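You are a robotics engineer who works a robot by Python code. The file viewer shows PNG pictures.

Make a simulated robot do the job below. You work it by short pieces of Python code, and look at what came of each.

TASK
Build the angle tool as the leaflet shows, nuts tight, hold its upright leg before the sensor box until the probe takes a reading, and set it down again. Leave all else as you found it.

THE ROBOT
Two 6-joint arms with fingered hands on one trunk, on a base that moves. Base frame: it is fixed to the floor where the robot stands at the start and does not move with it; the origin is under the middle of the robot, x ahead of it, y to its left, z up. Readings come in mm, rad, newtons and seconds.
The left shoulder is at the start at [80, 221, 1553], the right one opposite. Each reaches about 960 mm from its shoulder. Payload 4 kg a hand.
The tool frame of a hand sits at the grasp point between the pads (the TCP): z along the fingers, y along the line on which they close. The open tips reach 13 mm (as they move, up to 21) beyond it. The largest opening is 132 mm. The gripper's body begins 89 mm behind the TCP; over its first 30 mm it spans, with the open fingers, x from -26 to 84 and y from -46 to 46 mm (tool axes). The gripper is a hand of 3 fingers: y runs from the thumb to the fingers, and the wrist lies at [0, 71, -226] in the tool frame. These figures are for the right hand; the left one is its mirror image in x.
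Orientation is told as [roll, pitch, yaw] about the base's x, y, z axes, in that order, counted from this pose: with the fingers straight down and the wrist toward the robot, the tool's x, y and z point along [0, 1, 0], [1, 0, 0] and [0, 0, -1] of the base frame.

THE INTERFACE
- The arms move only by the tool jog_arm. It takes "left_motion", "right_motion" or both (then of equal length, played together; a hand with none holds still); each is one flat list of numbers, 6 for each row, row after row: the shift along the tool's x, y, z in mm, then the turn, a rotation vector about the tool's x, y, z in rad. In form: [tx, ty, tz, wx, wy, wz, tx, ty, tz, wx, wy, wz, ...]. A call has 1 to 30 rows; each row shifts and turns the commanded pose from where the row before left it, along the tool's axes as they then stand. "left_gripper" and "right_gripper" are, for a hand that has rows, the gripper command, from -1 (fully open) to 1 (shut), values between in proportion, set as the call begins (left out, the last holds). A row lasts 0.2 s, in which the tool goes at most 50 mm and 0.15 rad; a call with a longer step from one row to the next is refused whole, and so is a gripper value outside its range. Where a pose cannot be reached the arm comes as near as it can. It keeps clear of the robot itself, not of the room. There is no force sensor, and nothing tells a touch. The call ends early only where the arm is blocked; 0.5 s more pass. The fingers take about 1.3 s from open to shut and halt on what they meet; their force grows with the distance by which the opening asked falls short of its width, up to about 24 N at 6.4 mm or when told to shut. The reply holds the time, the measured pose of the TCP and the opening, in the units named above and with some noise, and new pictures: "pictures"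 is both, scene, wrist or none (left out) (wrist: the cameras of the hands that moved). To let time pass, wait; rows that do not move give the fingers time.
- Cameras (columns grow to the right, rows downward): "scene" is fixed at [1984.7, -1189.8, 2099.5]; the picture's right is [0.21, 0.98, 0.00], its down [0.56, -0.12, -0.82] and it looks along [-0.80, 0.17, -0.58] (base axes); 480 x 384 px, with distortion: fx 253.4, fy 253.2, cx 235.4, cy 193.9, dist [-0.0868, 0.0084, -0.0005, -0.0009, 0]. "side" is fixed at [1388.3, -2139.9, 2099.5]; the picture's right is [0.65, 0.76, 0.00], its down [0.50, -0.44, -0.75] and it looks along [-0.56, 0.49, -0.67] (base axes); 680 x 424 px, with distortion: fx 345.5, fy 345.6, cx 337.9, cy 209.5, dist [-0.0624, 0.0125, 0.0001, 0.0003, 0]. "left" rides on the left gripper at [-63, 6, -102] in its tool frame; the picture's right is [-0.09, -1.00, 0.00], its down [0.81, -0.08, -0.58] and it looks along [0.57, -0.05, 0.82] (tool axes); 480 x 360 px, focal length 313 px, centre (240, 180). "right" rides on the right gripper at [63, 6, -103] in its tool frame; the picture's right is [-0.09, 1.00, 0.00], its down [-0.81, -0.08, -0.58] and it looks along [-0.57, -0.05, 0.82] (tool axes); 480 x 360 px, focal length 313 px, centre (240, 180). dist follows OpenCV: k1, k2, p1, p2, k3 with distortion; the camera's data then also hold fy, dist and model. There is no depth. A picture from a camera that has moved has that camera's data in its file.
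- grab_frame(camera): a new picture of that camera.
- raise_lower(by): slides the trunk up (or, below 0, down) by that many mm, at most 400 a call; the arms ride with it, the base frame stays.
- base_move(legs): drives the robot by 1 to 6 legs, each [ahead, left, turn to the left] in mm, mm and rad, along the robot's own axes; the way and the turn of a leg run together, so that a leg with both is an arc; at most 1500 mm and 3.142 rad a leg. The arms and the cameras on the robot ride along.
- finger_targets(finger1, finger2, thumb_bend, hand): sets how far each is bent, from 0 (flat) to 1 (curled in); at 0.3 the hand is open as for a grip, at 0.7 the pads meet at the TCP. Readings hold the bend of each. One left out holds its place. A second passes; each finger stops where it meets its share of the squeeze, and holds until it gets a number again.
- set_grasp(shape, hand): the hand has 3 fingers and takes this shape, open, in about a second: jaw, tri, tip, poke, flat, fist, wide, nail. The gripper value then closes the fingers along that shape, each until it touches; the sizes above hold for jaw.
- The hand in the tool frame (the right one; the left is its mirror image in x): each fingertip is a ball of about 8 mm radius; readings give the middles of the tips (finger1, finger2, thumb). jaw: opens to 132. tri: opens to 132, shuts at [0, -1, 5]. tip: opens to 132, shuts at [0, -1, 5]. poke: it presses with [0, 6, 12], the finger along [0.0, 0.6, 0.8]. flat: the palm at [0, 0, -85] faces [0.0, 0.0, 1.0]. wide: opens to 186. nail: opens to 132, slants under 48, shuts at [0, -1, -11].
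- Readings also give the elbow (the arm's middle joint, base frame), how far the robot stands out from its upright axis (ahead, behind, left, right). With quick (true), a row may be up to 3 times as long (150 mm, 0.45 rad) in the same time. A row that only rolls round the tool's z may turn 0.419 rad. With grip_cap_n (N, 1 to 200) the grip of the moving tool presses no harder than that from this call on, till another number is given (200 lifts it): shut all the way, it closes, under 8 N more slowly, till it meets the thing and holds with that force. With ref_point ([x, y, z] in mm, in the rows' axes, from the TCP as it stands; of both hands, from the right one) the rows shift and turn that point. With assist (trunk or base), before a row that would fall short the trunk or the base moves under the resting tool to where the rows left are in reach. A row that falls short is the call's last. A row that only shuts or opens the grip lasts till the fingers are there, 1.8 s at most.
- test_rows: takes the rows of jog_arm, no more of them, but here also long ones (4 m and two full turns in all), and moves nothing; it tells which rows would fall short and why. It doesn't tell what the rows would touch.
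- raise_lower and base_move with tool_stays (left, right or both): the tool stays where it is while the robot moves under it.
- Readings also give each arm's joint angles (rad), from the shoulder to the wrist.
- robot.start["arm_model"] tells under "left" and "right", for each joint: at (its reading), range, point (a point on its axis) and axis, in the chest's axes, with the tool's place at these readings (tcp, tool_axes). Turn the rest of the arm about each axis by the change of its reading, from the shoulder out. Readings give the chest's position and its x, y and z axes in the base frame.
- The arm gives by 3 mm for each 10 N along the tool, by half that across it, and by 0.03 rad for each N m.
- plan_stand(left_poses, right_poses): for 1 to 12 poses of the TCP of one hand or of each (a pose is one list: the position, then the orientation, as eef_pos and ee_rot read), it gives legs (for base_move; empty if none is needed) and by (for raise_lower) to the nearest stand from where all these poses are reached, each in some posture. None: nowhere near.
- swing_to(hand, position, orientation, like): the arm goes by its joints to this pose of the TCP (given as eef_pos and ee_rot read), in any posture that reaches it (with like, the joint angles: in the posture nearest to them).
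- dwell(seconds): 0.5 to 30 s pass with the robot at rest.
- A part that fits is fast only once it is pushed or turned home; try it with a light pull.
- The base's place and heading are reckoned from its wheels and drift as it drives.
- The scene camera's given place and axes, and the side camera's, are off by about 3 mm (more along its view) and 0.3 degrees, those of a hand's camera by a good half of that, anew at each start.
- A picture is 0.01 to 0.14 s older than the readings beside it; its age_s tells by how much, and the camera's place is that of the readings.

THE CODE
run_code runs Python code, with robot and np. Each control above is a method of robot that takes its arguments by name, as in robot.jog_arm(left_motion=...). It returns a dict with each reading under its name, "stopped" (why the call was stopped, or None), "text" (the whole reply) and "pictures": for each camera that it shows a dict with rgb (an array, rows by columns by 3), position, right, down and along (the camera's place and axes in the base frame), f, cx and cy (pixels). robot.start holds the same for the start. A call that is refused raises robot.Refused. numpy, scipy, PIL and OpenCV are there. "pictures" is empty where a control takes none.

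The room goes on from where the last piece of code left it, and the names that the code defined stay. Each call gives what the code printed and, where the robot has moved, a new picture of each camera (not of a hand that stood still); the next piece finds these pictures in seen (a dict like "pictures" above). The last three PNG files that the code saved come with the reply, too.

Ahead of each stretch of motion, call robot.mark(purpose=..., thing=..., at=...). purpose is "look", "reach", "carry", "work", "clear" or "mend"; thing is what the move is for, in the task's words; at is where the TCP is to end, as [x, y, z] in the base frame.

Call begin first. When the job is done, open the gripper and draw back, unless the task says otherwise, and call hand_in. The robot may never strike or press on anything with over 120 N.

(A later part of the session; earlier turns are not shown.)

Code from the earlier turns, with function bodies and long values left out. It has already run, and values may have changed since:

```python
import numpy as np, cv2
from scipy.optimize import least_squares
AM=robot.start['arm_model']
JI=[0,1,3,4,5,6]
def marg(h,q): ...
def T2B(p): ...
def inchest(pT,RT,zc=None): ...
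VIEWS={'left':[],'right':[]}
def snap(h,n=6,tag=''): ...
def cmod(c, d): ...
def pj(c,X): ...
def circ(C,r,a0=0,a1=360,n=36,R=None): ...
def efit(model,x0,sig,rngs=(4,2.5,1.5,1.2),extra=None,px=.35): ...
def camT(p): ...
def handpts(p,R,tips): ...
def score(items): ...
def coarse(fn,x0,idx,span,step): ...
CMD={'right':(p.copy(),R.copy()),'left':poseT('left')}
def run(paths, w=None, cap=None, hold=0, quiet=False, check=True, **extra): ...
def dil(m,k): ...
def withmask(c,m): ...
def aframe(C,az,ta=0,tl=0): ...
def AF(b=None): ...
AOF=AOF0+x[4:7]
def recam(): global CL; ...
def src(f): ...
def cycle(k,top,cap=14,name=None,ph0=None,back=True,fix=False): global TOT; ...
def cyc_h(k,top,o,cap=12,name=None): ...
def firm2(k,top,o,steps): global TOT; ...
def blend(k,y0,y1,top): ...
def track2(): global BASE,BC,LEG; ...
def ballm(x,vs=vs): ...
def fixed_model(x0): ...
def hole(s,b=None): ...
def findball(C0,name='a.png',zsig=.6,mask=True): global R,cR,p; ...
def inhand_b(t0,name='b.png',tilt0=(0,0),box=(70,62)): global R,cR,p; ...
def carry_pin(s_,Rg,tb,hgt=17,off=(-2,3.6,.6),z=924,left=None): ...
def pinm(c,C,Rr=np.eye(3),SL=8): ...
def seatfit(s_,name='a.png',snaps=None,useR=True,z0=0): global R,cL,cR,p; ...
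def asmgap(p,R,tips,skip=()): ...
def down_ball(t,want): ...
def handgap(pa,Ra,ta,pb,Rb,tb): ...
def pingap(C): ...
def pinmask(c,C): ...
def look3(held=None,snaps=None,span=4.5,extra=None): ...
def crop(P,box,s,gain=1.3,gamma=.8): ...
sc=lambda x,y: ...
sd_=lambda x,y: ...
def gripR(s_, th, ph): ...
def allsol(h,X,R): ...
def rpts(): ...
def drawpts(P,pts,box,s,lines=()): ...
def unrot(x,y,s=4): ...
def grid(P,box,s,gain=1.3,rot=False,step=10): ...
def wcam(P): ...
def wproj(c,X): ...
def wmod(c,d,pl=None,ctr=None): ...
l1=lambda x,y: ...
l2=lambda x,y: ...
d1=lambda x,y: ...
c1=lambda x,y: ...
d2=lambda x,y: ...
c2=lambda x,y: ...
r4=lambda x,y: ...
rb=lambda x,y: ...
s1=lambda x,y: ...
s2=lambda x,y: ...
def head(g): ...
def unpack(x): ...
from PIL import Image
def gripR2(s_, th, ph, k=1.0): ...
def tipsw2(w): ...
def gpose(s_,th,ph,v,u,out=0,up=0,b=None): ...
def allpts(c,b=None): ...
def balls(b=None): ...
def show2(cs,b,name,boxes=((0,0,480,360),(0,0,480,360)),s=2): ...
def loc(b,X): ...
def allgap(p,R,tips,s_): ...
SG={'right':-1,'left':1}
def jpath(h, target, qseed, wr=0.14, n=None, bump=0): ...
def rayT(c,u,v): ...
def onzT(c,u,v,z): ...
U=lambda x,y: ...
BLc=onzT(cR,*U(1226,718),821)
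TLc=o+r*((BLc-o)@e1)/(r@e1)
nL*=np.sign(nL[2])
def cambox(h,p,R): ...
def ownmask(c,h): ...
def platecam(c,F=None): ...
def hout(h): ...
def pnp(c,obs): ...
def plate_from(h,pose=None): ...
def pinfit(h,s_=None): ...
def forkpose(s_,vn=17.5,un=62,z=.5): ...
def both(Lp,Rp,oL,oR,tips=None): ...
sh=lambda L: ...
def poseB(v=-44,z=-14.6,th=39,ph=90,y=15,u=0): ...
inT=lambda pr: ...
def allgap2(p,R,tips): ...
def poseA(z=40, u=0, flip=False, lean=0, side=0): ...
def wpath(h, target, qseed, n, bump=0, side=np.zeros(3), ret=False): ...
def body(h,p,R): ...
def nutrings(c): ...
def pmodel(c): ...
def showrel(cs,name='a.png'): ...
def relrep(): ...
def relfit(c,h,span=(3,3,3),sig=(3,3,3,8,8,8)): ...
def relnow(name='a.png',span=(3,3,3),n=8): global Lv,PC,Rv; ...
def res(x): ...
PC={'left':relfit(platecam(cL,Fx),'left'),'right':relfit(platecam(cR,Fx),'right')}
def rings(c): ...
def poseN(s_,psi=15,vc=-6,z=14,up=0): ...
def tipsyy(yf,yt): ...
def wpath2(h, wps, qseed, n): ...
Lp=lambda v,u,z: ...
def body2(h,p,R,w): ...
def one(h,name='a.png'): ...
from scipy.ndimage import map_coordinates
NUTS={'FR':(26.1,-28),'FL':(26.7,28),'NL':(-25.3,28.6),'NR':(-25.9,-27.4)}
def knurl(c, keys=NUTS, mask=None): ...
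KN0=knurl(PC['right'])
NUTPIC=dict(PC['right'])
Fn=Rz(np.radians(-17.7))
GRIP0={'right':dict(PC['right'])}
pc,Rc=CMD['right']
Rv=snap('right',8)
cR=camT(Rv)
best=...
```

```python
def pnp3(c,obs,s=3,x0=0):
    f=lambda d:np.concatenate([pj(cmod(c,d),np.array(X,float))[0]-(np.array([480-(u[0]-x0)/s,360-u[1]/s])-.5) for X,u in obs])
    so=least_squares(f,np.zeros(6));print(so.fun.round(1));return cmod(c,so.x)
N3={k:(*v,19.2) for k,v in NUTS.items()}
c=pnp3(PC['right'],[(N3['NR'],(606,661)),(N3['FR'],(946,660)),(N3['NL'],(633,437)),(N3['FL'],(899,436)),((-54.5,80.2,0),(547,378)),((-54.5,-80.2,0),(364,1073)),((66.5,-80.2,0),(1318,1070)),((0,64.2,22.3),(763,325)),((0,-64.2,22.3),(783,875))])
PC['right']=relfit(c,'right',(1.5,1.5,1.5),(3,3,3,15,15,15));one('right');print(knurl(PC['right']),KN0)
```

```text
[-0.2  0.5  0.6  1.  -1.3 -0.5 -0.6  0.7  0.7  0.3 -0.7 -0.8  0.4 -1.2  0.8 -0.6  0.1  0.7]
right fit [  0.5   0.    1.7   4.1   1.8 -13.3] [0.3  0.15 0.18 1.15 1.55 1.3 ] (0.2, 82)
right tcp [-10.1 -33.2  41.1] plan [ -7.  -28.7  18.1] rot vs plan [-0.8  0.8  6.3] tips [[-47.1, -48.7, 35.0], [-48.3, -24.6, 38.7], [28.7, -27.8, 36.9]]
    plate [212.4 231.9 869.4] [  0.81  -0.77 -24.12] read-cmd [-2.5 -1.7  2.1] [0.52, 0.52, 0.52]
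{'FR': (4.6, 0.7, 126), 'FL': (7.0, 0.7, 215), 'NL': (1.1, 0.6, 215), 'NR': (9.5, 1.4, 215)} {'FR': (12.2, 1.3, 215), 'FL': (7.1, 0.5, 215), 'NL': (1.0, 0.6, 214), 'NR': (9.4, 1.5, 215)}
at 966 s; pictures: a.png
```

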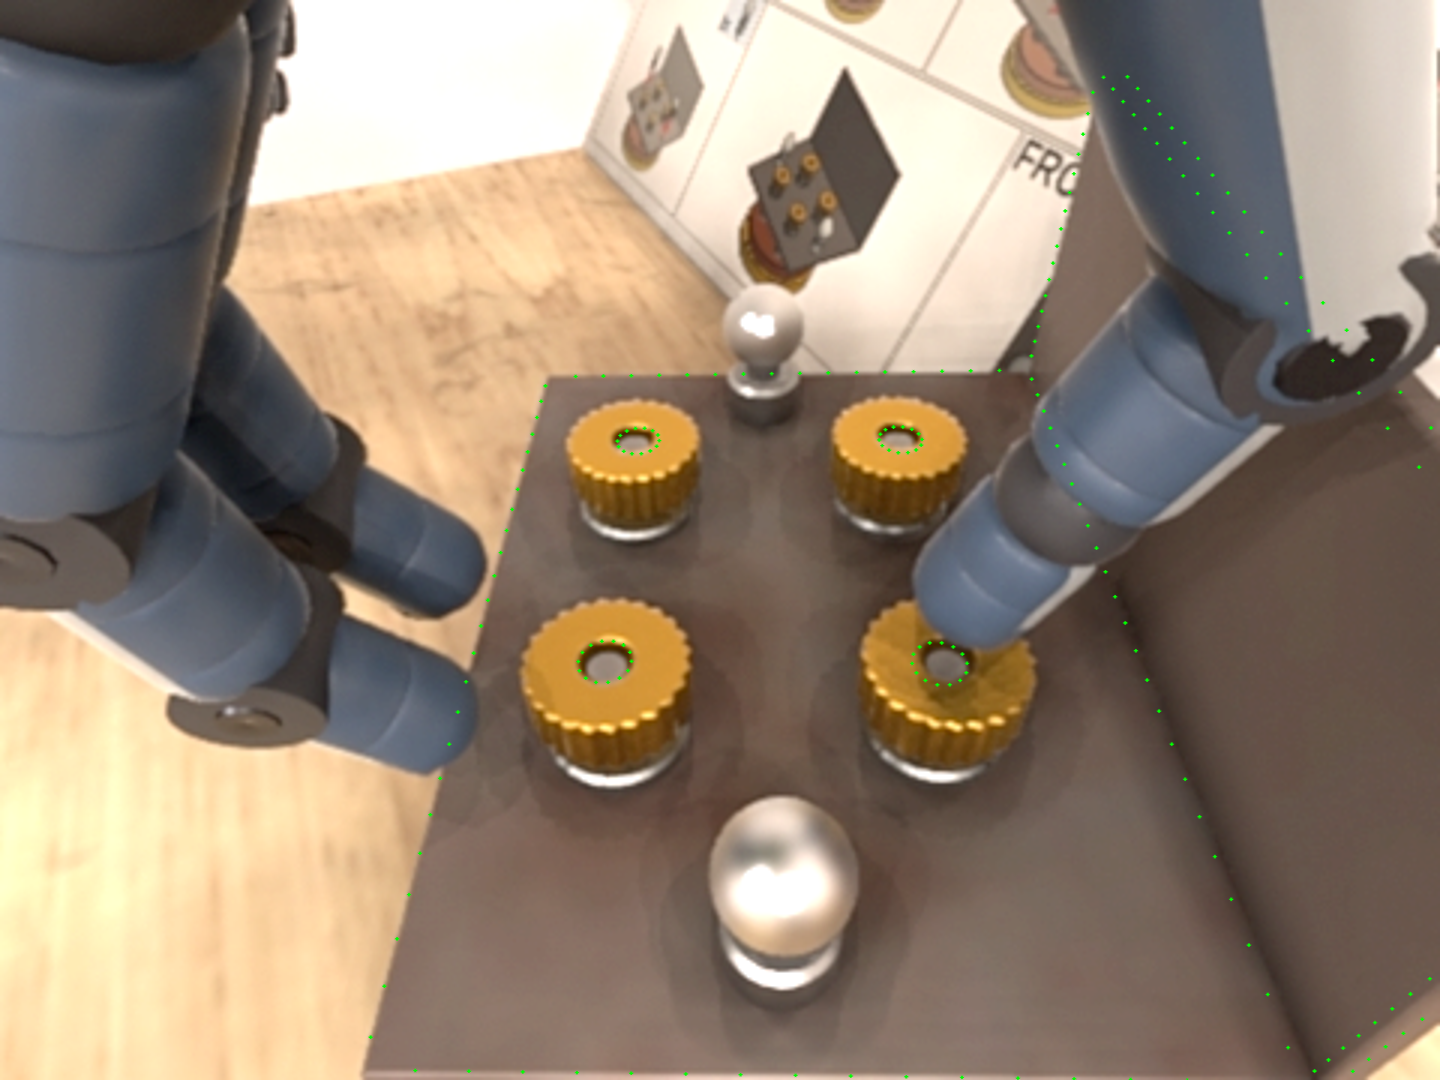

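```python
def unroll(c,k,r0=9.5,r1=15.5):
    s=NUTS[k];cm=withmask(c,np.zeros((360,480),bool))
    x,sd,q=efit(lambda x:[(cm,circ(np.r_[x,19.2],4.2,n=20))],np.array(s,float),(1,1),(2,1.5,1))
    a=np.radians(np.arange(0,360,.2));rr=np.arange(r0,r1,.05);A_,R_=np.meshgrid(a,rr)
    U=pj(c,np.c_[x[0]+(R_*np.cos(A_)).ravel(),x[1]+(R_*np.sin(A_)).ravel(),np.full(A_.size,18.9)])
    im=np.stack([map_coordinates(c['img']['rgb'][...,j].astype(float),[U[:,1],U[:,0]],order=3,mode='nearest') for j in range(3)],-1).reshape(len(rr),len(a),3)
    im=(np.clip((np.clip(im,0,255)/255)**.8*2.2,0,1)*255).astype(np.uint8).copy()
    for t in range(0,360,15): im[:14,t*5]=(0,255,0)
    return im
Image.fromarray(np.vstack([unroll(c,k) for k in('FR','NR') for c in(NUTPIC,GRIP0['right'],PC['right'])])).save('a.png')
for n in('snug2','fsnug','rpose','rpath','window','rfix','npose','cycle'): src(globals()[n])
```

```text
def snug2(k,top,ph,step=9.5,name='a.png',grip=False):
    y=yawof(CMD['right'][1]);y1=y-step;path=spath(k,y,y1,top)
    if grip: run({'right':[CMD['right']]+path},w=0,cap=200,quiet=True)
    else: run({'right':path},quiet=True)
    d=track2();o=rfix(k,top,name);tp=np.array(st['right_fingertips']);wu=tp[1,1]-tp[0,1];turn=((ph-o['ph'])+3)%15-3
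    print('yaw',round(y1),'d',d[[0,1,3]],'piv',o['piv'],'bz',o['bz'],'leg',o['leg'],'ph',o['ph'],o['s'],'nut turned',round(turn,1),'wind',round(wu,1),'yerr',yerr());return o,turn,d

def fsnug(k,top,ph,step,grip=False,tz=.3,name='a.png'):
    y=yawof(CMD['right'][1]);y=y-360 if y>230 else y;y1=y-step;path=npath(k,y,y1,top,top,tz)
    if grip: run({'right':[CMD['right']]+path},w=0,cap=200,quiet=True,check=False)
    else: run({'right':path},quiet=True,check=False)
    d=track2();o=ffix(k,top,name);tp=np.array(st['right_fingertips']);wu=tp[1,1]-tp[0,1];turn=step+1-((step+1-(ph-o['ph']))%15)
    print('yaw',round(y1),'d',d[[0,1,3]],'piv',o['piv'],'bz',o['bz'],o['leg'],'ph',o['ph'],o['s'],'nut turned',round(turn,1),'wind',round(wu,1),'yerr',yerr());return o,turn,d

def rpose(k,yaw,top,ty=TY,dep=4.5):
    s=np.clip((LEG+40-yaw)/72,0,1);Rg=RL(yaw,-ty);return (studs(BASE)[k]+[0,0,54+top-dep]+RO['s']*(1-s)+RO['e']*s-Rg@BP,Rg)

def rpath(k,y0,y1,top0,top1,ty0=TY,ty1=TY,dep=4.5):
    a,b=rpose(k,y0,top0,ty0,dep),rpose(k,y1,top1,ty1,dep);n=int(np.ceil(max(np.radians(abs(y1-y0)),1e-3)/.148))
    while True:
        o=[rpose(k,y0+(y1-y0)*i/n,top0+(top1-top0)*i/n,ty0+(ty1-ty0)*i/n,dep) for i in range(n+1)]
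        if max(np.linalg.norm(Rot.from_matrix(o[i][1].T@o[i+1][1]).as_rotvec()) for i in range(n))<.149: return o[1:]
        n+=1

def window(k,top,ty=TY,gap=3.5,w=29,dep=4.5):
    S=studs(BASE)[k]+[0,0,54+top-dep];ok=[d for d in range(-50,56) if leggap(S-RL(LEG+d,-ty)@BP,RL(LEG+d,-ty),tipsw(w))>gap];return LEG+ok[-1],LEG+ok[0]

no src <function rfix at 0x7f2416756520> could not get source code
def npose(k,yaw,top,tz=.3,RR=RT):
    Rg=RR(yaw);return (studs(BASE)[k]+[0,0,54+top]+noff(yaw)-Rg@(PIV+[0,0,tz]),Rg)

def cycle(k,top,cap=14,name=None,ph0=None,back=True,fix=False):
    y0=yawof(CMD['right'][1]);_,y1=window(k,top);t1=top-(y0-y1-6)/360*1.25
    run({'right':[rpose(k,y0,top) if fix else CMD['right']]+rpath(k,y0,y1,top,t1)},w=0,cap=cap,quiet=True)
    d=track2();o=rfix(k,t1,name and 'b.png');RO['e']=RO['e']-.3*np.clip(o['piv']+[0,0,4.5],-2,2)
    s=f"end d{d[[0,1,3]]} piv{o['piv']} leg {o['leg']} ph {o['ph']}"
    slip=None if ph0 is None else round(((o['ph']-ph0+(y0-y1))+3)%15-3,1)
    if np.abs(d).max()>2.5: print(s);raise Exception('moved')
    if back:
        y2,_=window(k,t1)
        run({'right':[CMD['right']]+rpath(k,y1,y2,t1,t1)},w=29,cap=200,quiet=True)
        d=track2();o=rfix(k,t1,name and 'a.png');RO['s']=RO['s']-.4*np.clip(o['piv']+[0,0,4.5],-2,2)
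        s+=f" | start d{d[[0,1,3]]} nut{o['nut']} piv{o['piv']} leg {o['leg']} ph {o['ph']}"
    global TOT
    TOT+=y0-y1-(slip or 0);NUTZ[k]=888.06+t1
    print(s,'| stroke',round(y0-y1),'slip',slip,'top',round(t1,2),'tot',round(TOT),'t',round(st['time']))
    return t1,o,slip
at 966 s; pictures: a.png
```

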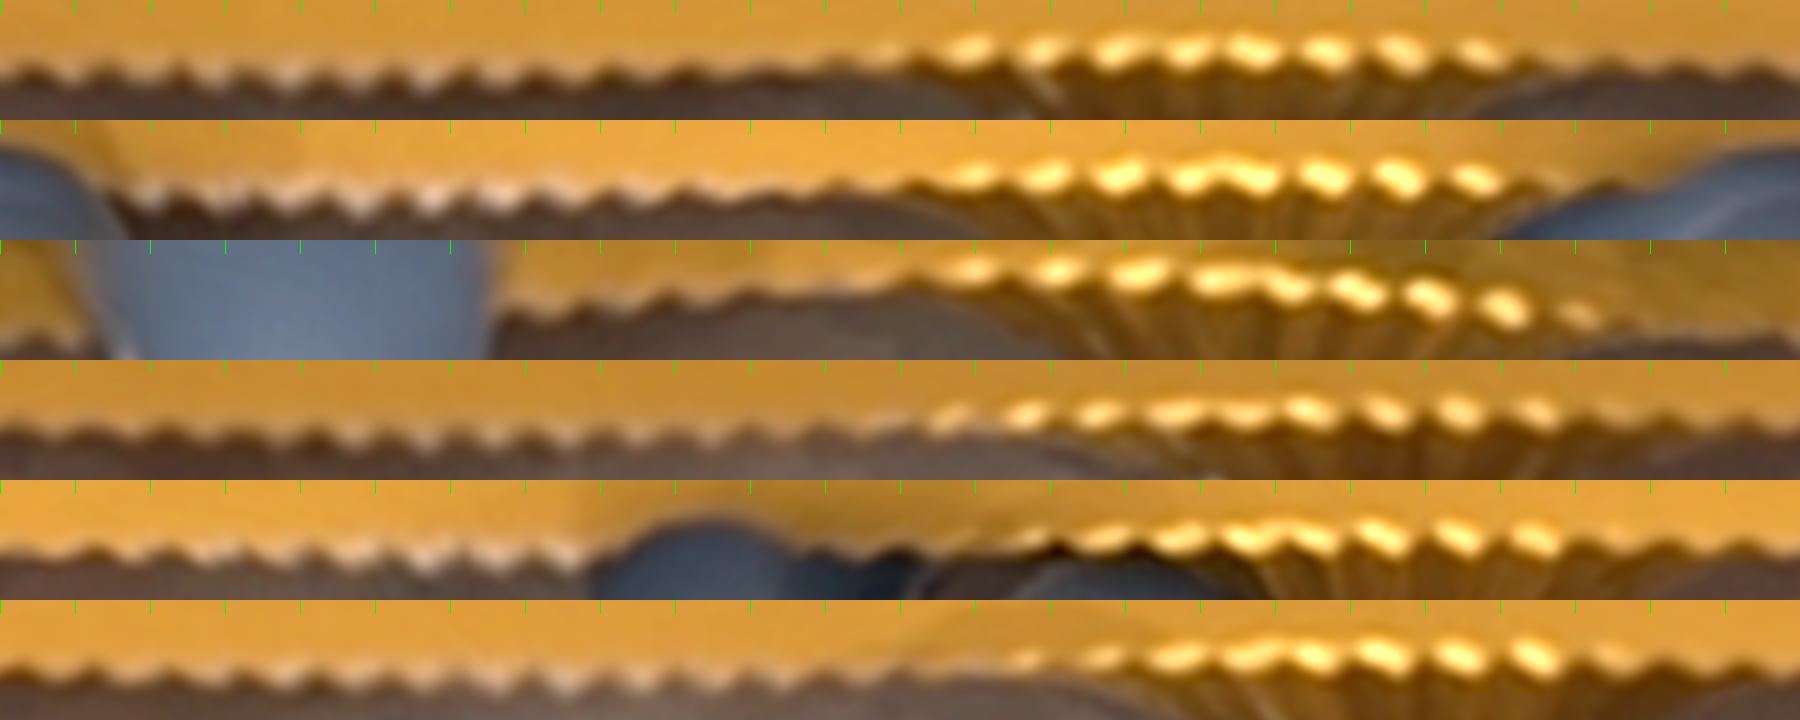

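```python
def knurl(c,keys=NUTS,ret=False):
    out={};P=c['img']['rgb'].astype(float);g=(P[...,0]-P[...,2])/(P[...,0]+P[...,2]+10);lum=P.sum(2);m=dil(ownmask(c,c['h']),1);xs={}
    for k in keys:
        x=np.array(NUTS[k],float);a=np.radians(np.arange(0,360,1.));rr=np.arange(10,15.6,.1);A_,R_=np.meshgrid(a,rr)
        d=c['o'][:2]-x;cs=(np.cos(a)*d[0]+np.sin(a)*d[1])/np.linalg.norm(d)
        for it in range(3):
            U=pj(c,np.c_[x[0]+(R_*np.cos(A_)).ravel(),x[1]+(R_*np.sin(A_)).ravel(),np.full(A_.size,18.9)])
            smp=lambda I:map_coordinates(I,[U[:,1],U[:,0]],order=1,mode='nearest').reshape(A_.shape)
            bad=(smp(m.astype(float)).max(0)>.1)|((U[:,0]<1)|(U[:,0]>478)|(U[:,1]<1)|(U[:,1]>358)).reshape(A_.shape).any(0)
            G=smp(g);G=(G-G[-5:].mean(0))/(G[:5].mean(0)-G[-5:].mean(0)+1e-6);rad=rr[0]+.1*np.clip(G,0,1).sum(0);ok=(~bad)&(cs<.12)
            if ok.sum()<60: break
            M=np.c_[np.cos(a),np.sin(a),np.cos(24*a),np.sin(24*a),np.ones(360)];W_=np.vstack([M[ok],[0,0,0,0,6.]]);co=np.linalg.lstsq(W_,np.r_[rad[ok],6*RN0],rcond=None)[0];x=x+co[:2]
        if ok.sum()>=60: out[k]=(round(float(np.degrees(np.arctan2(co[3],co[2]))/24%15),1),round(float(np.hypot(co[2],co[3])),2),int(ok.sum()),round(float(co[4]),1));xs[k]=x
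    return (out,xs) if ret else out
RN0=13.3
for c in(NUTPIC,GRIP0['right'],PC['right']):
    o,xs=knurl(c,ret=True);print(o,{k:v.round(1).tolist() for k,v in xs.items()})
```

```text
{'FR': (4.0, 0.14, 194, 13.3), 'FL': (8.6, 0.06, 157, 13.3), 'NL': (14.9, 0.02, 193, 13.1), 'NR': (2.8, 0.12, 194, 13.1)} {'FR': [25.9, -27.9], 'FL': [25.3, 27.0], 'NL': [-26.6, 27.6], 'NR': [-26.1, -28.0]}
{'FR': (12.8, 0.21, 72, 13.3), 'FL': (6.7, 0.05, 194, 13.1), 'NL': (0.9, 0.04, 194, 13.1), 'NR': (4.7, 0.05, 123, 13.3)} {'FR': [26.3, -28.4], 'FL': [25.7, 27.8], 'NL': [-26.7, 27.8], 'NR': [-26.3, -28.4]}
{'FR': (0.2, 0.08, 84, 13.2), 'FL': (8.3, 0.04, 189, 13.2), 'NL': (0.8, 0.05, 194, 13.2), 'NR': (4.6, 0.07, 194, 13.3)} {'FR': [27.3, -27.4], 'FL': [26.3, 27.7], 'NL': [-26.3, 28.0], 'NR': [-25.6, -27.7]}
at 966 s; pictures: none, as the robot has not moved
```

```python
from PIL import Image
ims={}
for c in ['scene','side','left','right']:
    r=robot.grab_frame(camera=c);ims[c]=r['pictures'][c]
Image.fromarray(np.hstack([ims['left']['rgb'],ims['right']['rgb']])).resize((1920,720),Image.LANCZOS).save('/tmp/a.png')
Image.fromarray(ims['scene']['rgb']).resize((1440,1152),Image.LANCZOS).save('/tmp/b.png')
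Image.fromarray(ims['side']['rgb']).resize((1700,1060),Image.LANCZOS).save('/tmp/c.png')
print(robot.start['text'][:3000])
```

```text
time: 0.0
left_eef_pos: [728.5, 221.2, 1022.1]
left_ee_rot: [0.001, -0.499, 0.001]
left_grip_width: 131.9
left_shape: jaw
left_bend: [0.3, 0.3, 0.3]
left_fingertips: [[-11.8, 74.0, 5.2], [11.8, 74.1, 5.1], [0.1, -75.2, 3.1]]
left_joint angles: [0.0, 0.639, 0.0, 0.991, 0.0, -1.826, 0.0]
left_elbow: [334.4, 220.1, 1275.5]
right_eef_pos: [642.4, -229.4, 986.1]
right_ee_rot: [0.0, 0.003, 0.0]
right_grip_width: 132.0
right_shape: jaw
right_bend: [0.3, 0.3, 0.3]
right_fingertips: [[11.9, 73.5, 5.3], [-11.5, 74.2, 5.4], [-0.8, -75.4, 3.8]]
right_joint angles: [0.014, 0.845, 0.0, 0.485, -0.01, -2.026, -0.014]
right_elbow: [387.0, -223.9, 1332.1]
trunk travel left (down, up): [-806.0, 34.0]
robot x, y, heading: [1.4, 0.4, 0.001]
stands out: [807.0, 290.0, 292.0, 294.0]
chest position: [6.7, -0.1, 1552.5]
chest axes: [[1.0, 0.0, -0.0038], [0.0, 1.0, 0.0], [0.0038, 0.0, 1.0]]
at 966 s; pictures: a.png, b.png, c.png
```

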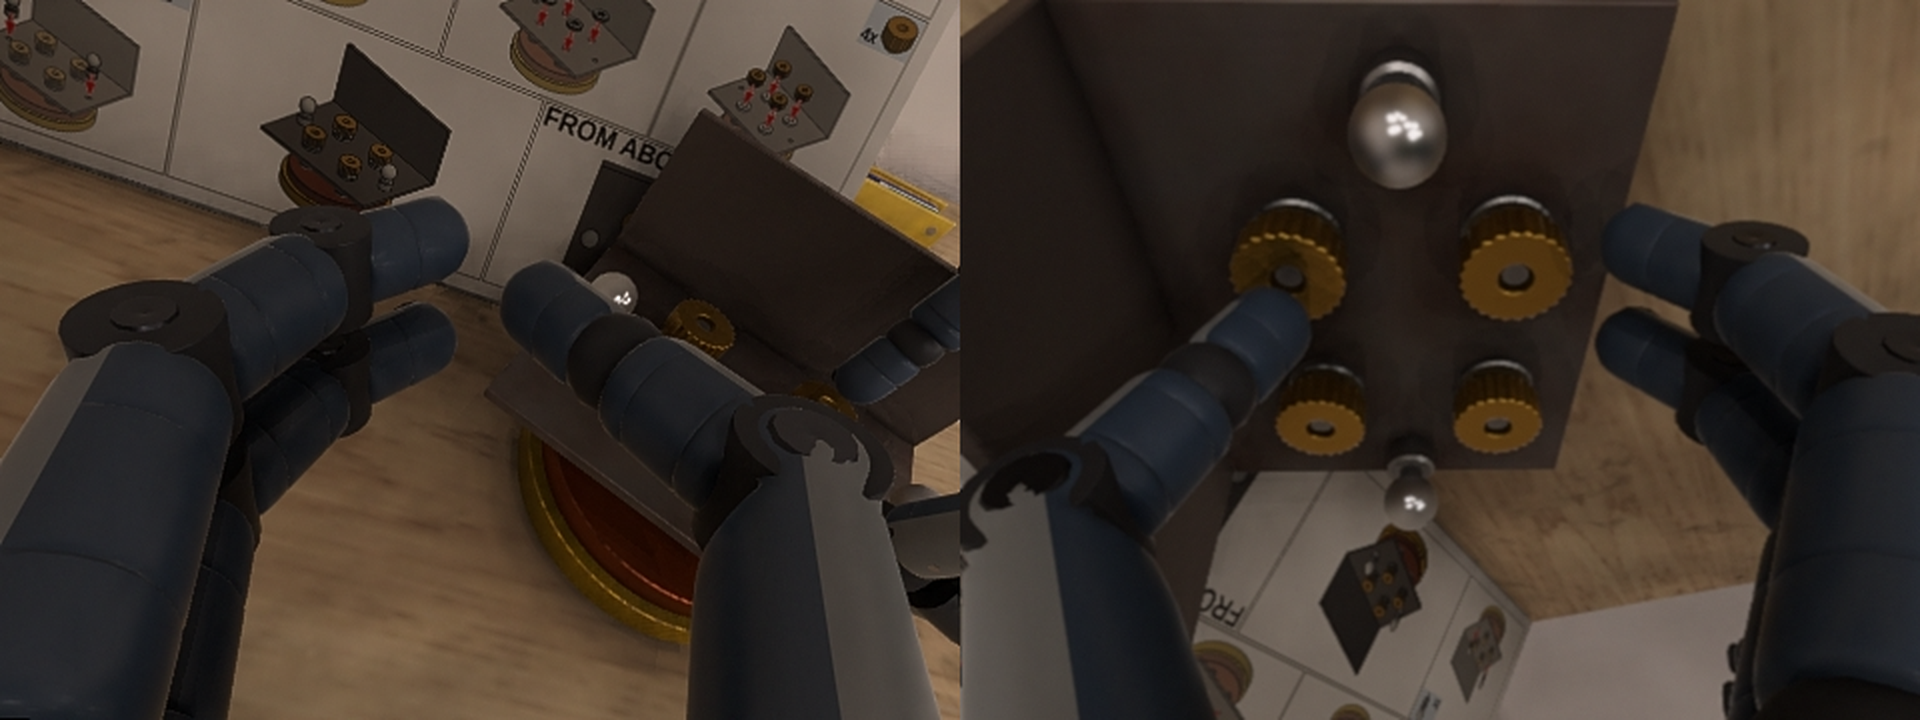

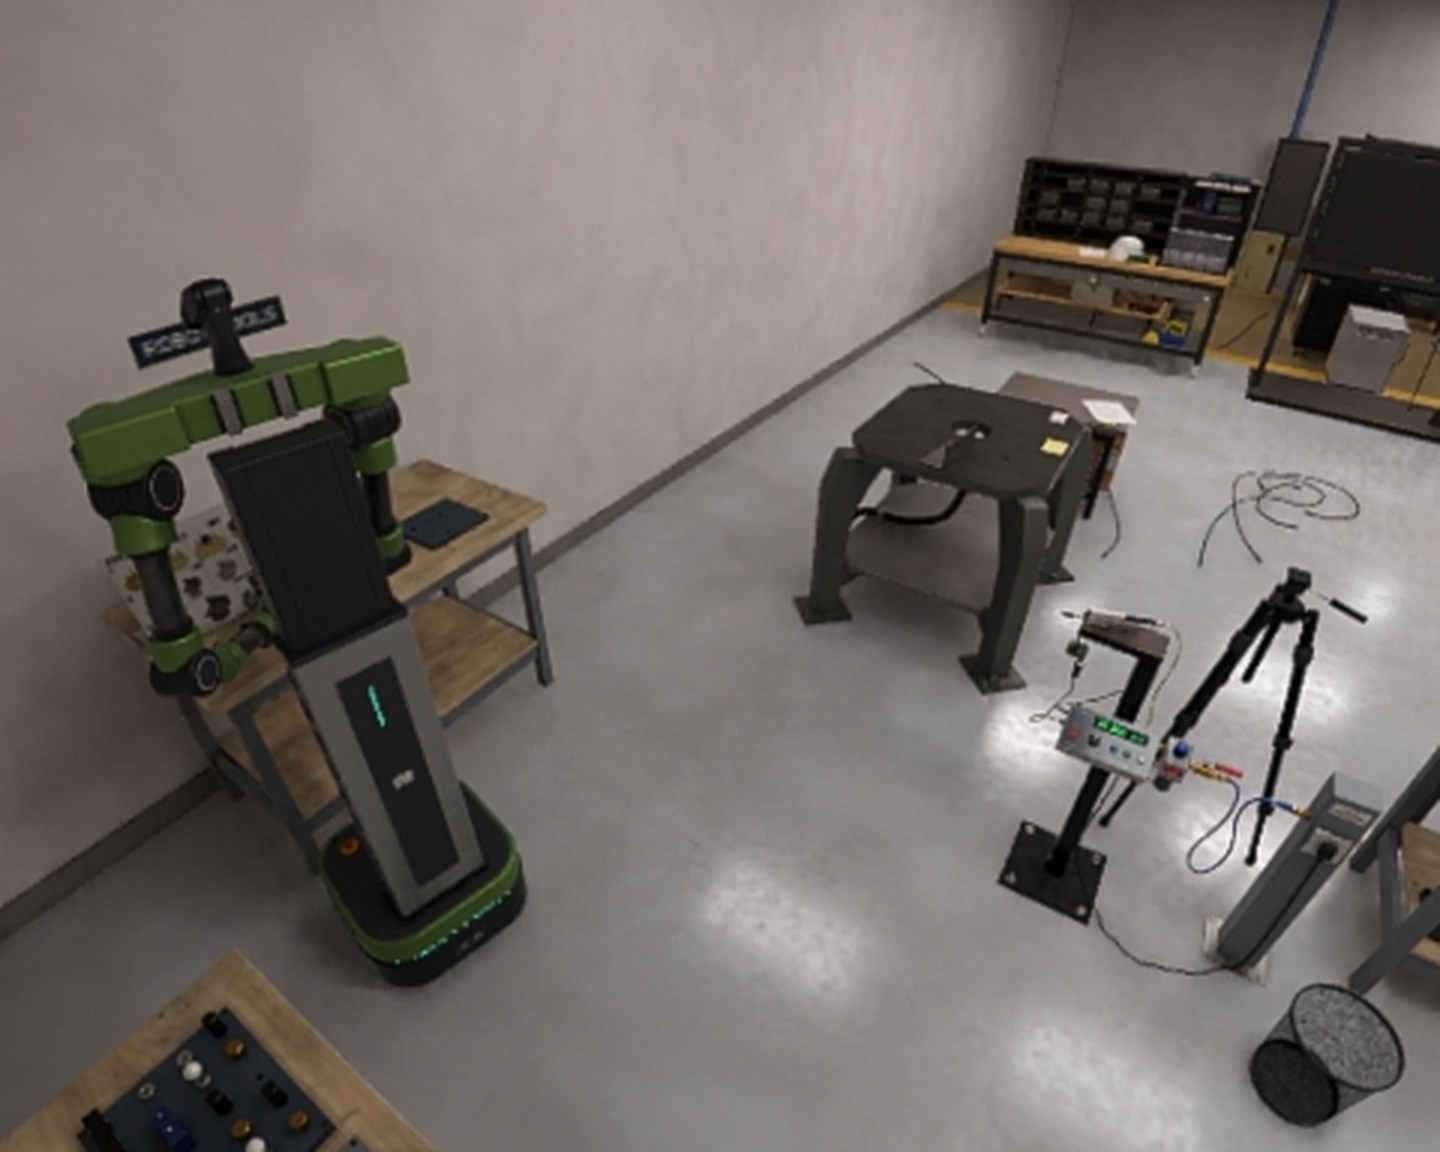

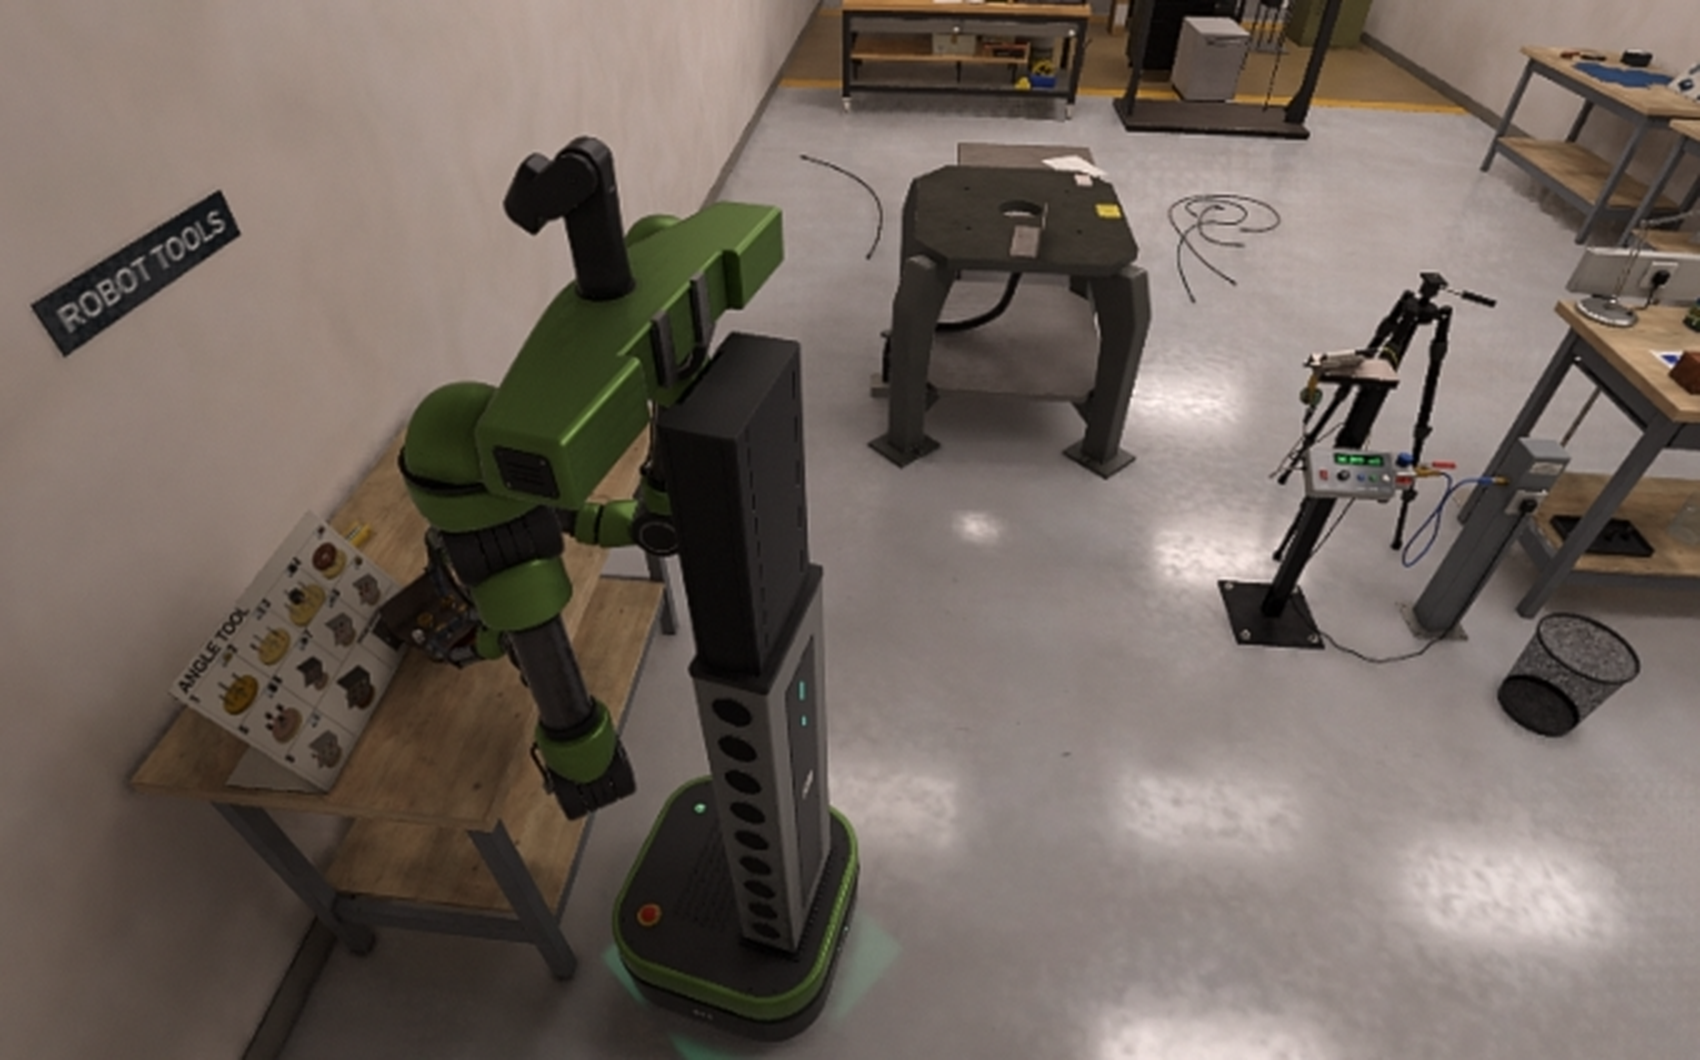

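```python
for h in('right','left'):
    print(h,len(VIEWS[h]))
    for p in VIEWS[h]:
        if 'tips' in p:
            t=p['tips'];dx=np.abs(t[:,0])-[12,12,0]
            if np.abs(dx).max()>1.3 or p['t']>900: print(round(p['t'],1),p.get('tag',''),t.round(1).tolist())
```

```text
right 405
901.8  [[12.5, 15.9, 6.0], [-12.2, 15.3, 4.8], [0.1, -16.2, 4.3]]
903.5  [[12.9, 11.3, 6.4], [-12.0, 10.4, 5.7], [0.6, -11.2, 3.5]]
905.1  [[12.2, 14.9, 6.0], [-11.9, 14.3, 8.2], [0.6, -11.2, 3.5]]
912.7  [[11.6, 11.1, 5.8], [-11.3, 10.1, 6.5], [0.6, -11.2, 3.5]]
915.2  [[12.3, 15.2, 5.1], [-12.2, 15.5, 5.1], [0.2, -16.6, 4.2]]
915.2  [[12.3, 15.2, 5.1], [-12.2, 15.5, 5.1], [0.2, -16.6, 4.2]]
926.3  [[11.9, 23.9, 5.1], [-11.3, 22.6, 4.1], [0.3, -23.9, 4.3]]
928.2  [[11.9, 23.9, 5.1], [-11.3, 22.6, 4.1], [0.3, -23.9, 4.3]]
930.5  [[11.9, 23.9, 5.1], [-11.3, 22.6, 4.1], [0.3, -23.9, 4.3]]
934.0  [[12.4, 8.4, 5.1], [-12.4, 8.1, 5.3], [0.5, -2.7, 0.6]]
938.3  [[11.8, 9.2, 5.2], [-12.5, 9.3, 6.0], [0.8, -2.0, 0.2]]
939.9  [[12.4, 17.0, 5.2], [-11.7, 18.1, 4.9], [0.3, -11.1, 1.3]]
939.9  [[12.4, 17.0, 5.2], [-11.7, 18.1, 4.9], [0.3, -11.1, 1.3]]
944.3  [[12.4, 17.0, 5.2], [-11.7, 18.1, 4.9], [-0.1, -19.6, 4.3]]
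944.3  [[12.4, 17.0, 5.2], [-11.7, 18.1, 4.9], [-0.1, -19.6, 4.3]]
951.0  [[12.3, 57.0, 5.2], [-11.7, 57.8, 5.1], [-0.8, -58.0, 4.9]]
952.4  [[12.3, 57.0, 5.2], [-11.7, 57.8, 5.1], [-0.8, -58.0, 4.9]]
958.6  [[12.0, 31.2, 4.5], [-12.0, 31.6, 5.7], [0.0, -52.7, 4.5]]
959.9  [[12.4, 29.7, 5.2], [-12.0, 31.6, 5.7], [-0.4, -53.7, 4.2]]
959.9  [[12.4, 29.7, 5.2], [-12.0, 31.6, 5.7], [-0.4, -53.7, 4.2]]
965.0  [[12.3, 5.3, 4.8], [-11.7, 6.1, 4.6], [0.2, -15.3, 3.6]]
966.3  [[12.4, 38.4, 4.3], [-12.0, 37.0, 5.4], [-0.4, -39.2, 3.8]]
left 545
901.8  [[-12.8, 14.5, 5.4], [12.1, 14.6, 4.5], [0.1, -16.0, 4.5]]
903.5  [[-12.4, 11.2, 5.6], [12.2, 10.5, 5.5], [-0.2, -11.6, 4.1]]
905.1  [[-11.6, 16.4, 6.0], [11.6, 15.0, 8.4], [-0.2, -11.6, 4.1]]
912.7  [[-11.4, 11.2, 6.0], [11.6, 9.3, 5.8], [-0.2, -11.6, 4.1]]
915.2  [[-11.7, 16.0, 4.6], [12.0, 15.9, 4.3], [0.8, -17.5, 4.6]]
915.2  [[-11.7, 16.0, 4.6], [12.0, 15.9, 4.3], [0.8, -17.5, 4.6]]
926.3  [[-11.7, 16.0, 4.6], [12.0, 15.9, 4.3], [0.8, -17.5, 4.6]]
928.2  [[-11.7, 16.0, 4.6], [12.0, 15.9, 4.3], [0.8, -17.5, 4.6]]
930.5  [[-12.5, 14.3, 4.8], [12.4, 14.6, 4.6], [0.8, -17.5, 4.6]]
934.0  [[-12.4, 8.7, 6.2], [12.0, 9.7, 7.5], [0.3, -16.3, 4.6]]
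938.3  [[-12.4, 8.7, 6.2], [12.0, 9.7, 7.5], [-0.4, -17.3, 4.6]]
939.9  [[-11.7, 8.0, 6.7], [12.0, 9.7, 7.5], [-0.4, -17.3, 4.6]]
939.9  [[-11.7, 8.0, 6.7], [12.0, 9.7, 7.5], [-0.4, -17.3, 4.6]]
944.3  [[-11.7, 8.0, 6.7], [12.0, 7.5, 7.0], [-0.4, -17.3, 4.6]]
at 966 s; pictures: none, as the robot has not moved
```

```python
BASE=np.array([212.4-AOF[0],231.9-AOF[1],833.5,-24.1-90.68])
print(AF()[0],np.degrees(np.arctan2(AF()[1][1,0],AF()[1][0,0])),BLc,nL,TLc)
for h in SG: print(h,np.array(AM[h]['range']).round(2).tolist())
def rollR(s_,ph,th,ro):
    ph,th,ro=np.radians([ph,th,ro]);h=np.array([np.sin(ph),-s_*np.cos(ph),0]);yh=np.array([np.cos(ph),s_*np.sin(ph),0]);up=np.array([0,0,1.])
    z=h*np.cos(th)-up*np.sin(th);u2=up*np.cos(th)+h*np.sin(th);y=yh*np.cos(ro)+u2*np.sin(ro)
    return np.c_[np.cross(y,z),y,z]
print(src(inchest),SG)
SS={'left':1,'right':-1}
for h in SG:
    s_=SS[h]
    for ph in(0,15,30,45):
        R=rollR(s_,ph,8,15);p=np.array([15,s_*48,-8.]);pT,RT_=inT((p,R))
        for dz in(-150,-50,50):
            X,Rr=inchest(pT-[0,0,dz],RT_)
            print(h,ph,dz,[(q[JI].round(2).tolist(),round(marg(h,q),2)) for q in allsol(h,X,Rr)][:3])
```

```text
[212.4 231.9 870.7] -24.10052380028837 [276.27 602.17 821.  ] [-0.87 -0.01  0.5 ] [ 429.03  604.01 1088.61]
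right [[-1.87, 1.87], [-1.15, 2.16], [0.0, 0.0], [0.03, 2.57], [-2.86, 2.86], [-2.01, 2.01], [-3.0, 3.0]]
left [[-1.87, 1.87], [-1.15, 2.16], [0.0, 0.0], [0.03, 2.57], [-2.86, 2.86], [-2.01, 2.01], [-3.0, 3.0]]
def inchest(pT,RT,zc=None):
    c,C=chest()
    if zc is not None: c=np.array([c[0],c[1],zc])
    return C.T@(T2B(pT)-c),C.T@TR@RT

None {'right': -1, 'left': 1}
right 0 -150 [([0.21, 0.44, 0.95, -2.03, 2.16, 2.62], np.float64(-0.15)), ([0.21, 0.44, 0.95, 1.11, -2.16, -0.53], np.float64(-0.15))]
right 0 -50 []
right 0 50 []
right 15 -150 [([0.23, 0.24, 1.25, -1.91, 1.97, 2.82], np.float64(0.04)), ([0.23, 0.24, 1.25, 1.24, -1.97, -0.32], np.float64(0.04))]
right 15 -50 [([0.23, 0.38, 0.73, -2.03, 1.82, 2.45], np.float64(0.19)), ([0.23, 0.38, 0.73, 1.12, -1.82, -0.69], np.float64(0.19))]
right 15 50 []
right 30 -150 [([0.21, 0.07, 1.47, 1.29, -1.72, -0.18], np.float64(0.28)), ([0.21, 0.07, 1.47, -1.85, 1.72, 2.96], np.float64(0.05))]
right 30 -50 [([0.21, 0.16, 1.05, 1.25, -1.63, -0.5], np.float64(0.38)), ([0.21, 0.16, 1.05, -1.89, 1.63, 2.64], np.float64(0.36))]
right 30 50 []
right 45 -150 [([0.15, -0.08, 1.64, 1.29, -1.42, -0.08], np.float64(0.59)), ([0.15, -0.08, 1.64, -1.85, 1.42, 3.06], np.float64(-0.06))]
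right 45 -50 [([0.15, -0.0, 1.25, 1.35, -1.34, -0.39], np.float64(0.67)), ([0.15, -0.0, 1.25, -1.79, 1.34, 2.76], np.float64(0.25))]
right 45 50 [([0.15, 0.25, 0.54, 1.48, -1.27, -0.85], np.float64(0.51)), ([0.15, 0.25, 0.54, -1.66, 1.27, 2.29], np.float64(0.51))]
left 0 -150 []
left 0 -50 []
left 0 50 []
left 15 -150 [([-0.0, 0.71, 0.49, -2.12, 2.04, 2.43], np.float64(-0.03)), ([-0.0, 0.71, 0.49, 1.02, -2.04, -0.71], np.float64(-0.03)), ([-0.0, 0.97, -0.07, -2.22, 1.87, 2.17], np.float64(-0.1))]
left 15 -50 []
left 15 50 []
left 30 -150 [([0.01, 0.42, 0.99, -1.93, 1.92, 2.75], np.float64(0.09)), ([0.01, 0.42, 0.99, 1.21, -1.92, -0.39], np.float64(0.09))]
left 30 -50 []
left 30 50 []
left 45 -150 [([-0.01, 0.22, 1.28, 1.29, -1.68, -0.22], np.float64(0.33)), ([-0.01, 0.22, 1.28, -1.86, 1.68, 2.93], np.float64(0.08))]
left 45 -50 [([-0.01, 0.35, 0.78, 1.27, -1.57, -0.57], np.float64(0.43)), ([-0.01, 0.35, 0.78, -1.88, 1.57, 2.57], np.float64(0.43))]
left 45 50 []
at 966 s; pictures: none, as the robot has not moved
```

```python
def sdbox(P,lo,hi):
    c=(np.array(lo)+hi)/2;e=(np.array(hi)-lo)/2;q=np.abs(P-c)-e
    return np.linalg.norm(np.maximum(q,0),axis=-1)+np.minimum(q.max(-1),0)
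def sdcyl(P,x,y,r,z0,z1):
    q=np.stack([np.hypot(P[...,0]-x,P[...,1]-y)-r,np.abs(P[...,2]-(z0+z1)/2)-(z1-z0)/2],-1)
    return np.linalg.norm(np.maximum(q,0),axis=-1)+np.minimum(q.max(-1),0)
def prims(P,s_):
    return dict(plate=sdbox(P,[-54.5,-80.2,-4.6],[71.1,80.2,0]),leg=sdbox(P,[66.5,-80.2,0],[71.1,80.2,70.2]),
      disc=sdcyl(P,0,0,60,-37.3,-25),base=sdcyl(P,0,0,65,-49.8,-37.3),spN=sdcyl(P,-26,s_*28,9,-25,-4.6),spF=sdcyl(P,26,s_*28,9,-25,-4.6),
      shank=sdcyl(P,0,s_*64.2,3.3,-10,-4.6),pin=np.minimum(sdcyl(P,0,s_*64.2,7,0,14),np.linalg.norm(P-[0,s_*64.2,22.3],axis=-1)-9),
      nut=np.minimum(sdcyl(P,26,s_*28,13,0,19.2),sdcyl(P,-26,s_*28,13,0,19.2)))
def tips3(h,y1,y2,yt): return [[SG[h]*-12,y1,5],[SG[h]*12,y2,5],[0,-yt,4]]
def hand3(h,p,R,ys):
    P_,r=handpts(p,R,tips3(h,*ys));return P_.reshape(3,27,3),r.reshape(3,27)
def leafgap(Pp,r,F=None):
    C,Fm=F or AF();return ((C+Pp@Fm.T-BLc)@nL-r)
def gaps3(h,p,R,ys,sweep=True,d=None):
    s_=SS[h];P_,r=hand3(h,p,R,ys)
    if d is None: d=R[:,2]*[1,1,0];d=d/np.linalg.norm(d)
    Q=P_[None]-np.arange(0,64 if sweep else 1,4)[:,None,None,None]*d
    g={k:(v_-r).min((0,2)) for k,v_ in prims(Q,s_).items()}
    g['leaf']=leafgap(P_,r).min(1);w=p+R@[0,71,-226]
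    return g,w
def rep3(h,p,R,ys,sweep=True):
    g,w=gaps3(h,p,R,ys,sweep);P_,r=hand3(h,p,R,ys)
    for i,n in enumerate(['f1','f2','th']): print('  ',n,'tip',P_[i,0].round(1),'dip',P_[i,9].round(1),'pip',P_[i,18].round(1),{k:round(float(v_[i]),1) for k,v_ in g.items() if v_[i]<12})
    print('   wrist',w.round(0),'table gap',round(w[2]-60+49.8),'leaf',leafgap(w,55).round(0))
from scipy.optimize import minimize
def design(h,ph,v2min,u2max,wg=15,x0=None,leaf=6,y1=None):
    s_=SS[h]
    def un(x): return np.array([x[0],s_*x[1],x[2]]),rollR(s_,ph,x[3],x[4]),(x[5] if y1 is None else y1,x[6],x[7])
    def cons(x):
        p,R,ys=un(x);g,w=gaps3(h,p,R,ys);P_,r=hand3(h,p,R,ys);t=x[8];g0,_=gaps3(h,p,R,ys,False)
        c=[g['plate'][0]-t,g['plate'][1]-t,g['plate'][2]-t,g['disc'][1]-t,g['disc'][2]-t,.7-abs(g0['plate'][1]-g0['plate'][2]),
           g['shank'][1]-3,g['shank'][2]-3,g['spN'][2]-2,g['spF'][2]-2,g['spF'][1]-3,g['pin'][0]-4,g['nut'][0]-4,g['leg'][0]-4,
           w[2]-60+49.8-wg,P_[1,0,0]-v2min,u2max-s_*P_[1,0,1]]
        if h=='left' and leaf is not None: c+=[g['leaf'].min()-leaf]
        return np.array(c)
    x0=x0 if x0 is not None else [18,44,-11,6,11,45,20,20,0]
    r=minimize(lambda x:-x[8],x0,constraints=dict(type='ineq',fun=cons),bounds=[(-20,50),(20,80),(-25,0),(0,15),(0,25),(15,75),(9,60),(9,60),(-5,5)],method='SLSQP',options=dict(maxiter=80,eps=.05))
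    print(h,ph,r.x.round(1),'viol',cons(r.x).min().round(2));rep3(h,*un(r.x));return r.x
for ph in(38,45):
    for v2,u2 in((30,62),(34,58),(26,62)): design('left',ph,v2,u2)
```

```text
left 38 [  6.5  49.2 -10.8   5.2  12.8  45.   24.4   9.9   0.2] viol -0.0
   f1 tip [43.2 69.1 10.3] dip [38.9 89.9 14.2] pip [ 17.8 115.7  17. ] {'plate': 2.3}
   f2 tip [ 30.   62.  -17.6] dip [ 31.5  83.9 -12.7] pip [ 18.  114.9  -7.8] {'plate': 0.2, 'disc': 3.6}
   th tip [  1.2  40.3 -13.4] dip [-20.2  46.8 -14.6] pip [-53.2  55.9 -16.8] {'plate': 0.2, 'disc': 0.2, 'base': 11.5, 'spN': 2.0, 'spF': 10.7, 'shank': 3.0, 'pin': 7.0, 'nut': 7.4}
   wrist [-77. 268.  25.] table gap 15 leaf 4.0
left 38 [22.  54.2 -7.6  3.7 14.8 40.3  9.  25.4 -1.4] viol -0.0
   f1 tip [54.3 71.3 14. ] dip [51.1 92.3 17.9] pip [ 31.7 119.3  20.5] {'plate': 6.0, 'leg': 4.2, 'leaf': 10.3}
   f2 tip [ 34.   58.  -17.2] dip [ 37.6  79.9 -11.9] pip [ 28.9 113.5  -6.1] {'plate': -1.4, 'disc': 2.6, 'leaf': 6.3}
   th tip [  4.9  36.3 -14.3] dip [-14.8  45.3 -15.7] pip [-44.5  58.7 -17.9] {'plate': -1.4, 'disc': -1.4, 'base': 10.0, 'spN': 2.5, 'spF': 5.7, 'shank': 3.0, 'pin': 7.7, 'nut': 8.7}
   wrist [-62. 273.  25.] table gap 15 leaf -9.0
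left 38 [  3.1  49.6 -11.1   5.5  12.   45.   23.7   9.    0.8] viol -0.0
   f1 tip [40.2 69.7  9.4] dip [35.8 90.5 13.2] pip [ 14.8 116.2  16.3] {'plate': 1.4}
   f2 tip [ 26.   62.  -18.4] dip [ 27.7  84.  -13.7] pip [ 14.5 115.1  -8.6] {'plate': 1.1, 'disc': 1.8, 'base': 11.0, 'shank': 10.0}
   th tip [ -1.5  41.2 -13.4] dip [-23.   47.6 -14.4] pip [-56.2  56.4 -16.1] {'plate': 0.8, 'disc': 0.8, 'spN': 2.0, 'shank': 4.5, 'pin': 7.8, 'nut': 7.1}
   wrist [-80. 269.  25.] table gap 15 leaf 7.0
left 45 [18.4 56.  -7.8  6.6 19.1 45.   9.  21.3 -2.7] viol -0.0
   f1 tip [51.3 77.7 17.5] dip [44.4 97.5 22.8] pip [ 20.4 120.5  26.4] {'plate': 9.5, 'leg': 7.2}
   f2 tip [ 30.   62.  -16.7] dip [30.9 83.6 -9.5] pip [ 18.4 115.4  -1.2] {'plate': -2.7, 'disc': 4.1, 'shank': 9.7}
   th tip [  6.4  39.6 -15.2] dip [-14.6  45.7 -16.6] pip [-46.4  54.4 -19. ] {'plate': -2.7, 'disc': -2.7, 'base': 8.6, 'spN': 2.0, 'spF': 5.8, 'shank': 3.0, 'pin': 8.3, 'nut': 9.5}
   wrist [-91. 260.  41.] table gap 31 leaf 26.0
left 45 [22.3 51.6 -8.8  9.7 22.3 43.9  9.  24.6 -5. ] viol -3.98
   f1 tip [54.6 70.3 17.7] dip [48.1 89.7 24.6] pip [ 24.7 112.8  30.1] {'plate': 9.7, 'leg': 3.9}
   f2 tip [ 34.   58.1 -17.2] dip [35.1 79.1 -8.4] pip [ 22.8 110.2   2.4] {'plate': -5.3, 'disc': 2.7, 'shank': 10.0}
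   th tip [  7.9  33.8 -18.7] dip [-12.7  40.7 -19.4] pip [-43.9  50.8 -20.6] {'plate': -5.0, 'disc': -5.4, 'base': 6.3, 'spN': -2.0, 'spF': 2.0, 'shank': 7.3, 'nut': 10.8}
   wrist [-86. 252.  56.] table gap 45 leaf 32.0
left 45 [14.5 56.6 -7.7  4.2 15.5 45.   9.  19.5 -0.8] viol -0.0
   f1 tip [47.7 80.3 15.5] dip [ 40.7 100.3  19.5] pip [ 16.6 123.4  21.7] {'plate': 7.5, 'leg': 10.8}
   f2 tip [ 26.   62.  -17.2] dip [ 26.9  84.  -11.6] pip [ 14.2 116.3  -5.4] {'plate': -0.8, 'disc': 2.6, 'shank': 7.3, 'pin': 11.8}
   th tip [  3.8  40.8 -13.2] dip [-17.3  46.4 -14.9] pip [-49.6  54.3 -17.6] {'plate': -0.8, 'disc': -0.8, 'base': 10.4, 'spN': 2.0, 'spF': 8.6, 'shank': 3.0, 'pin': 6.9, 'nut': 7.8}
   wrist [-95. 263.  28.] table gap 18 leaf 22.0
at 966 s; pictures: none, as the robot has not moved
```

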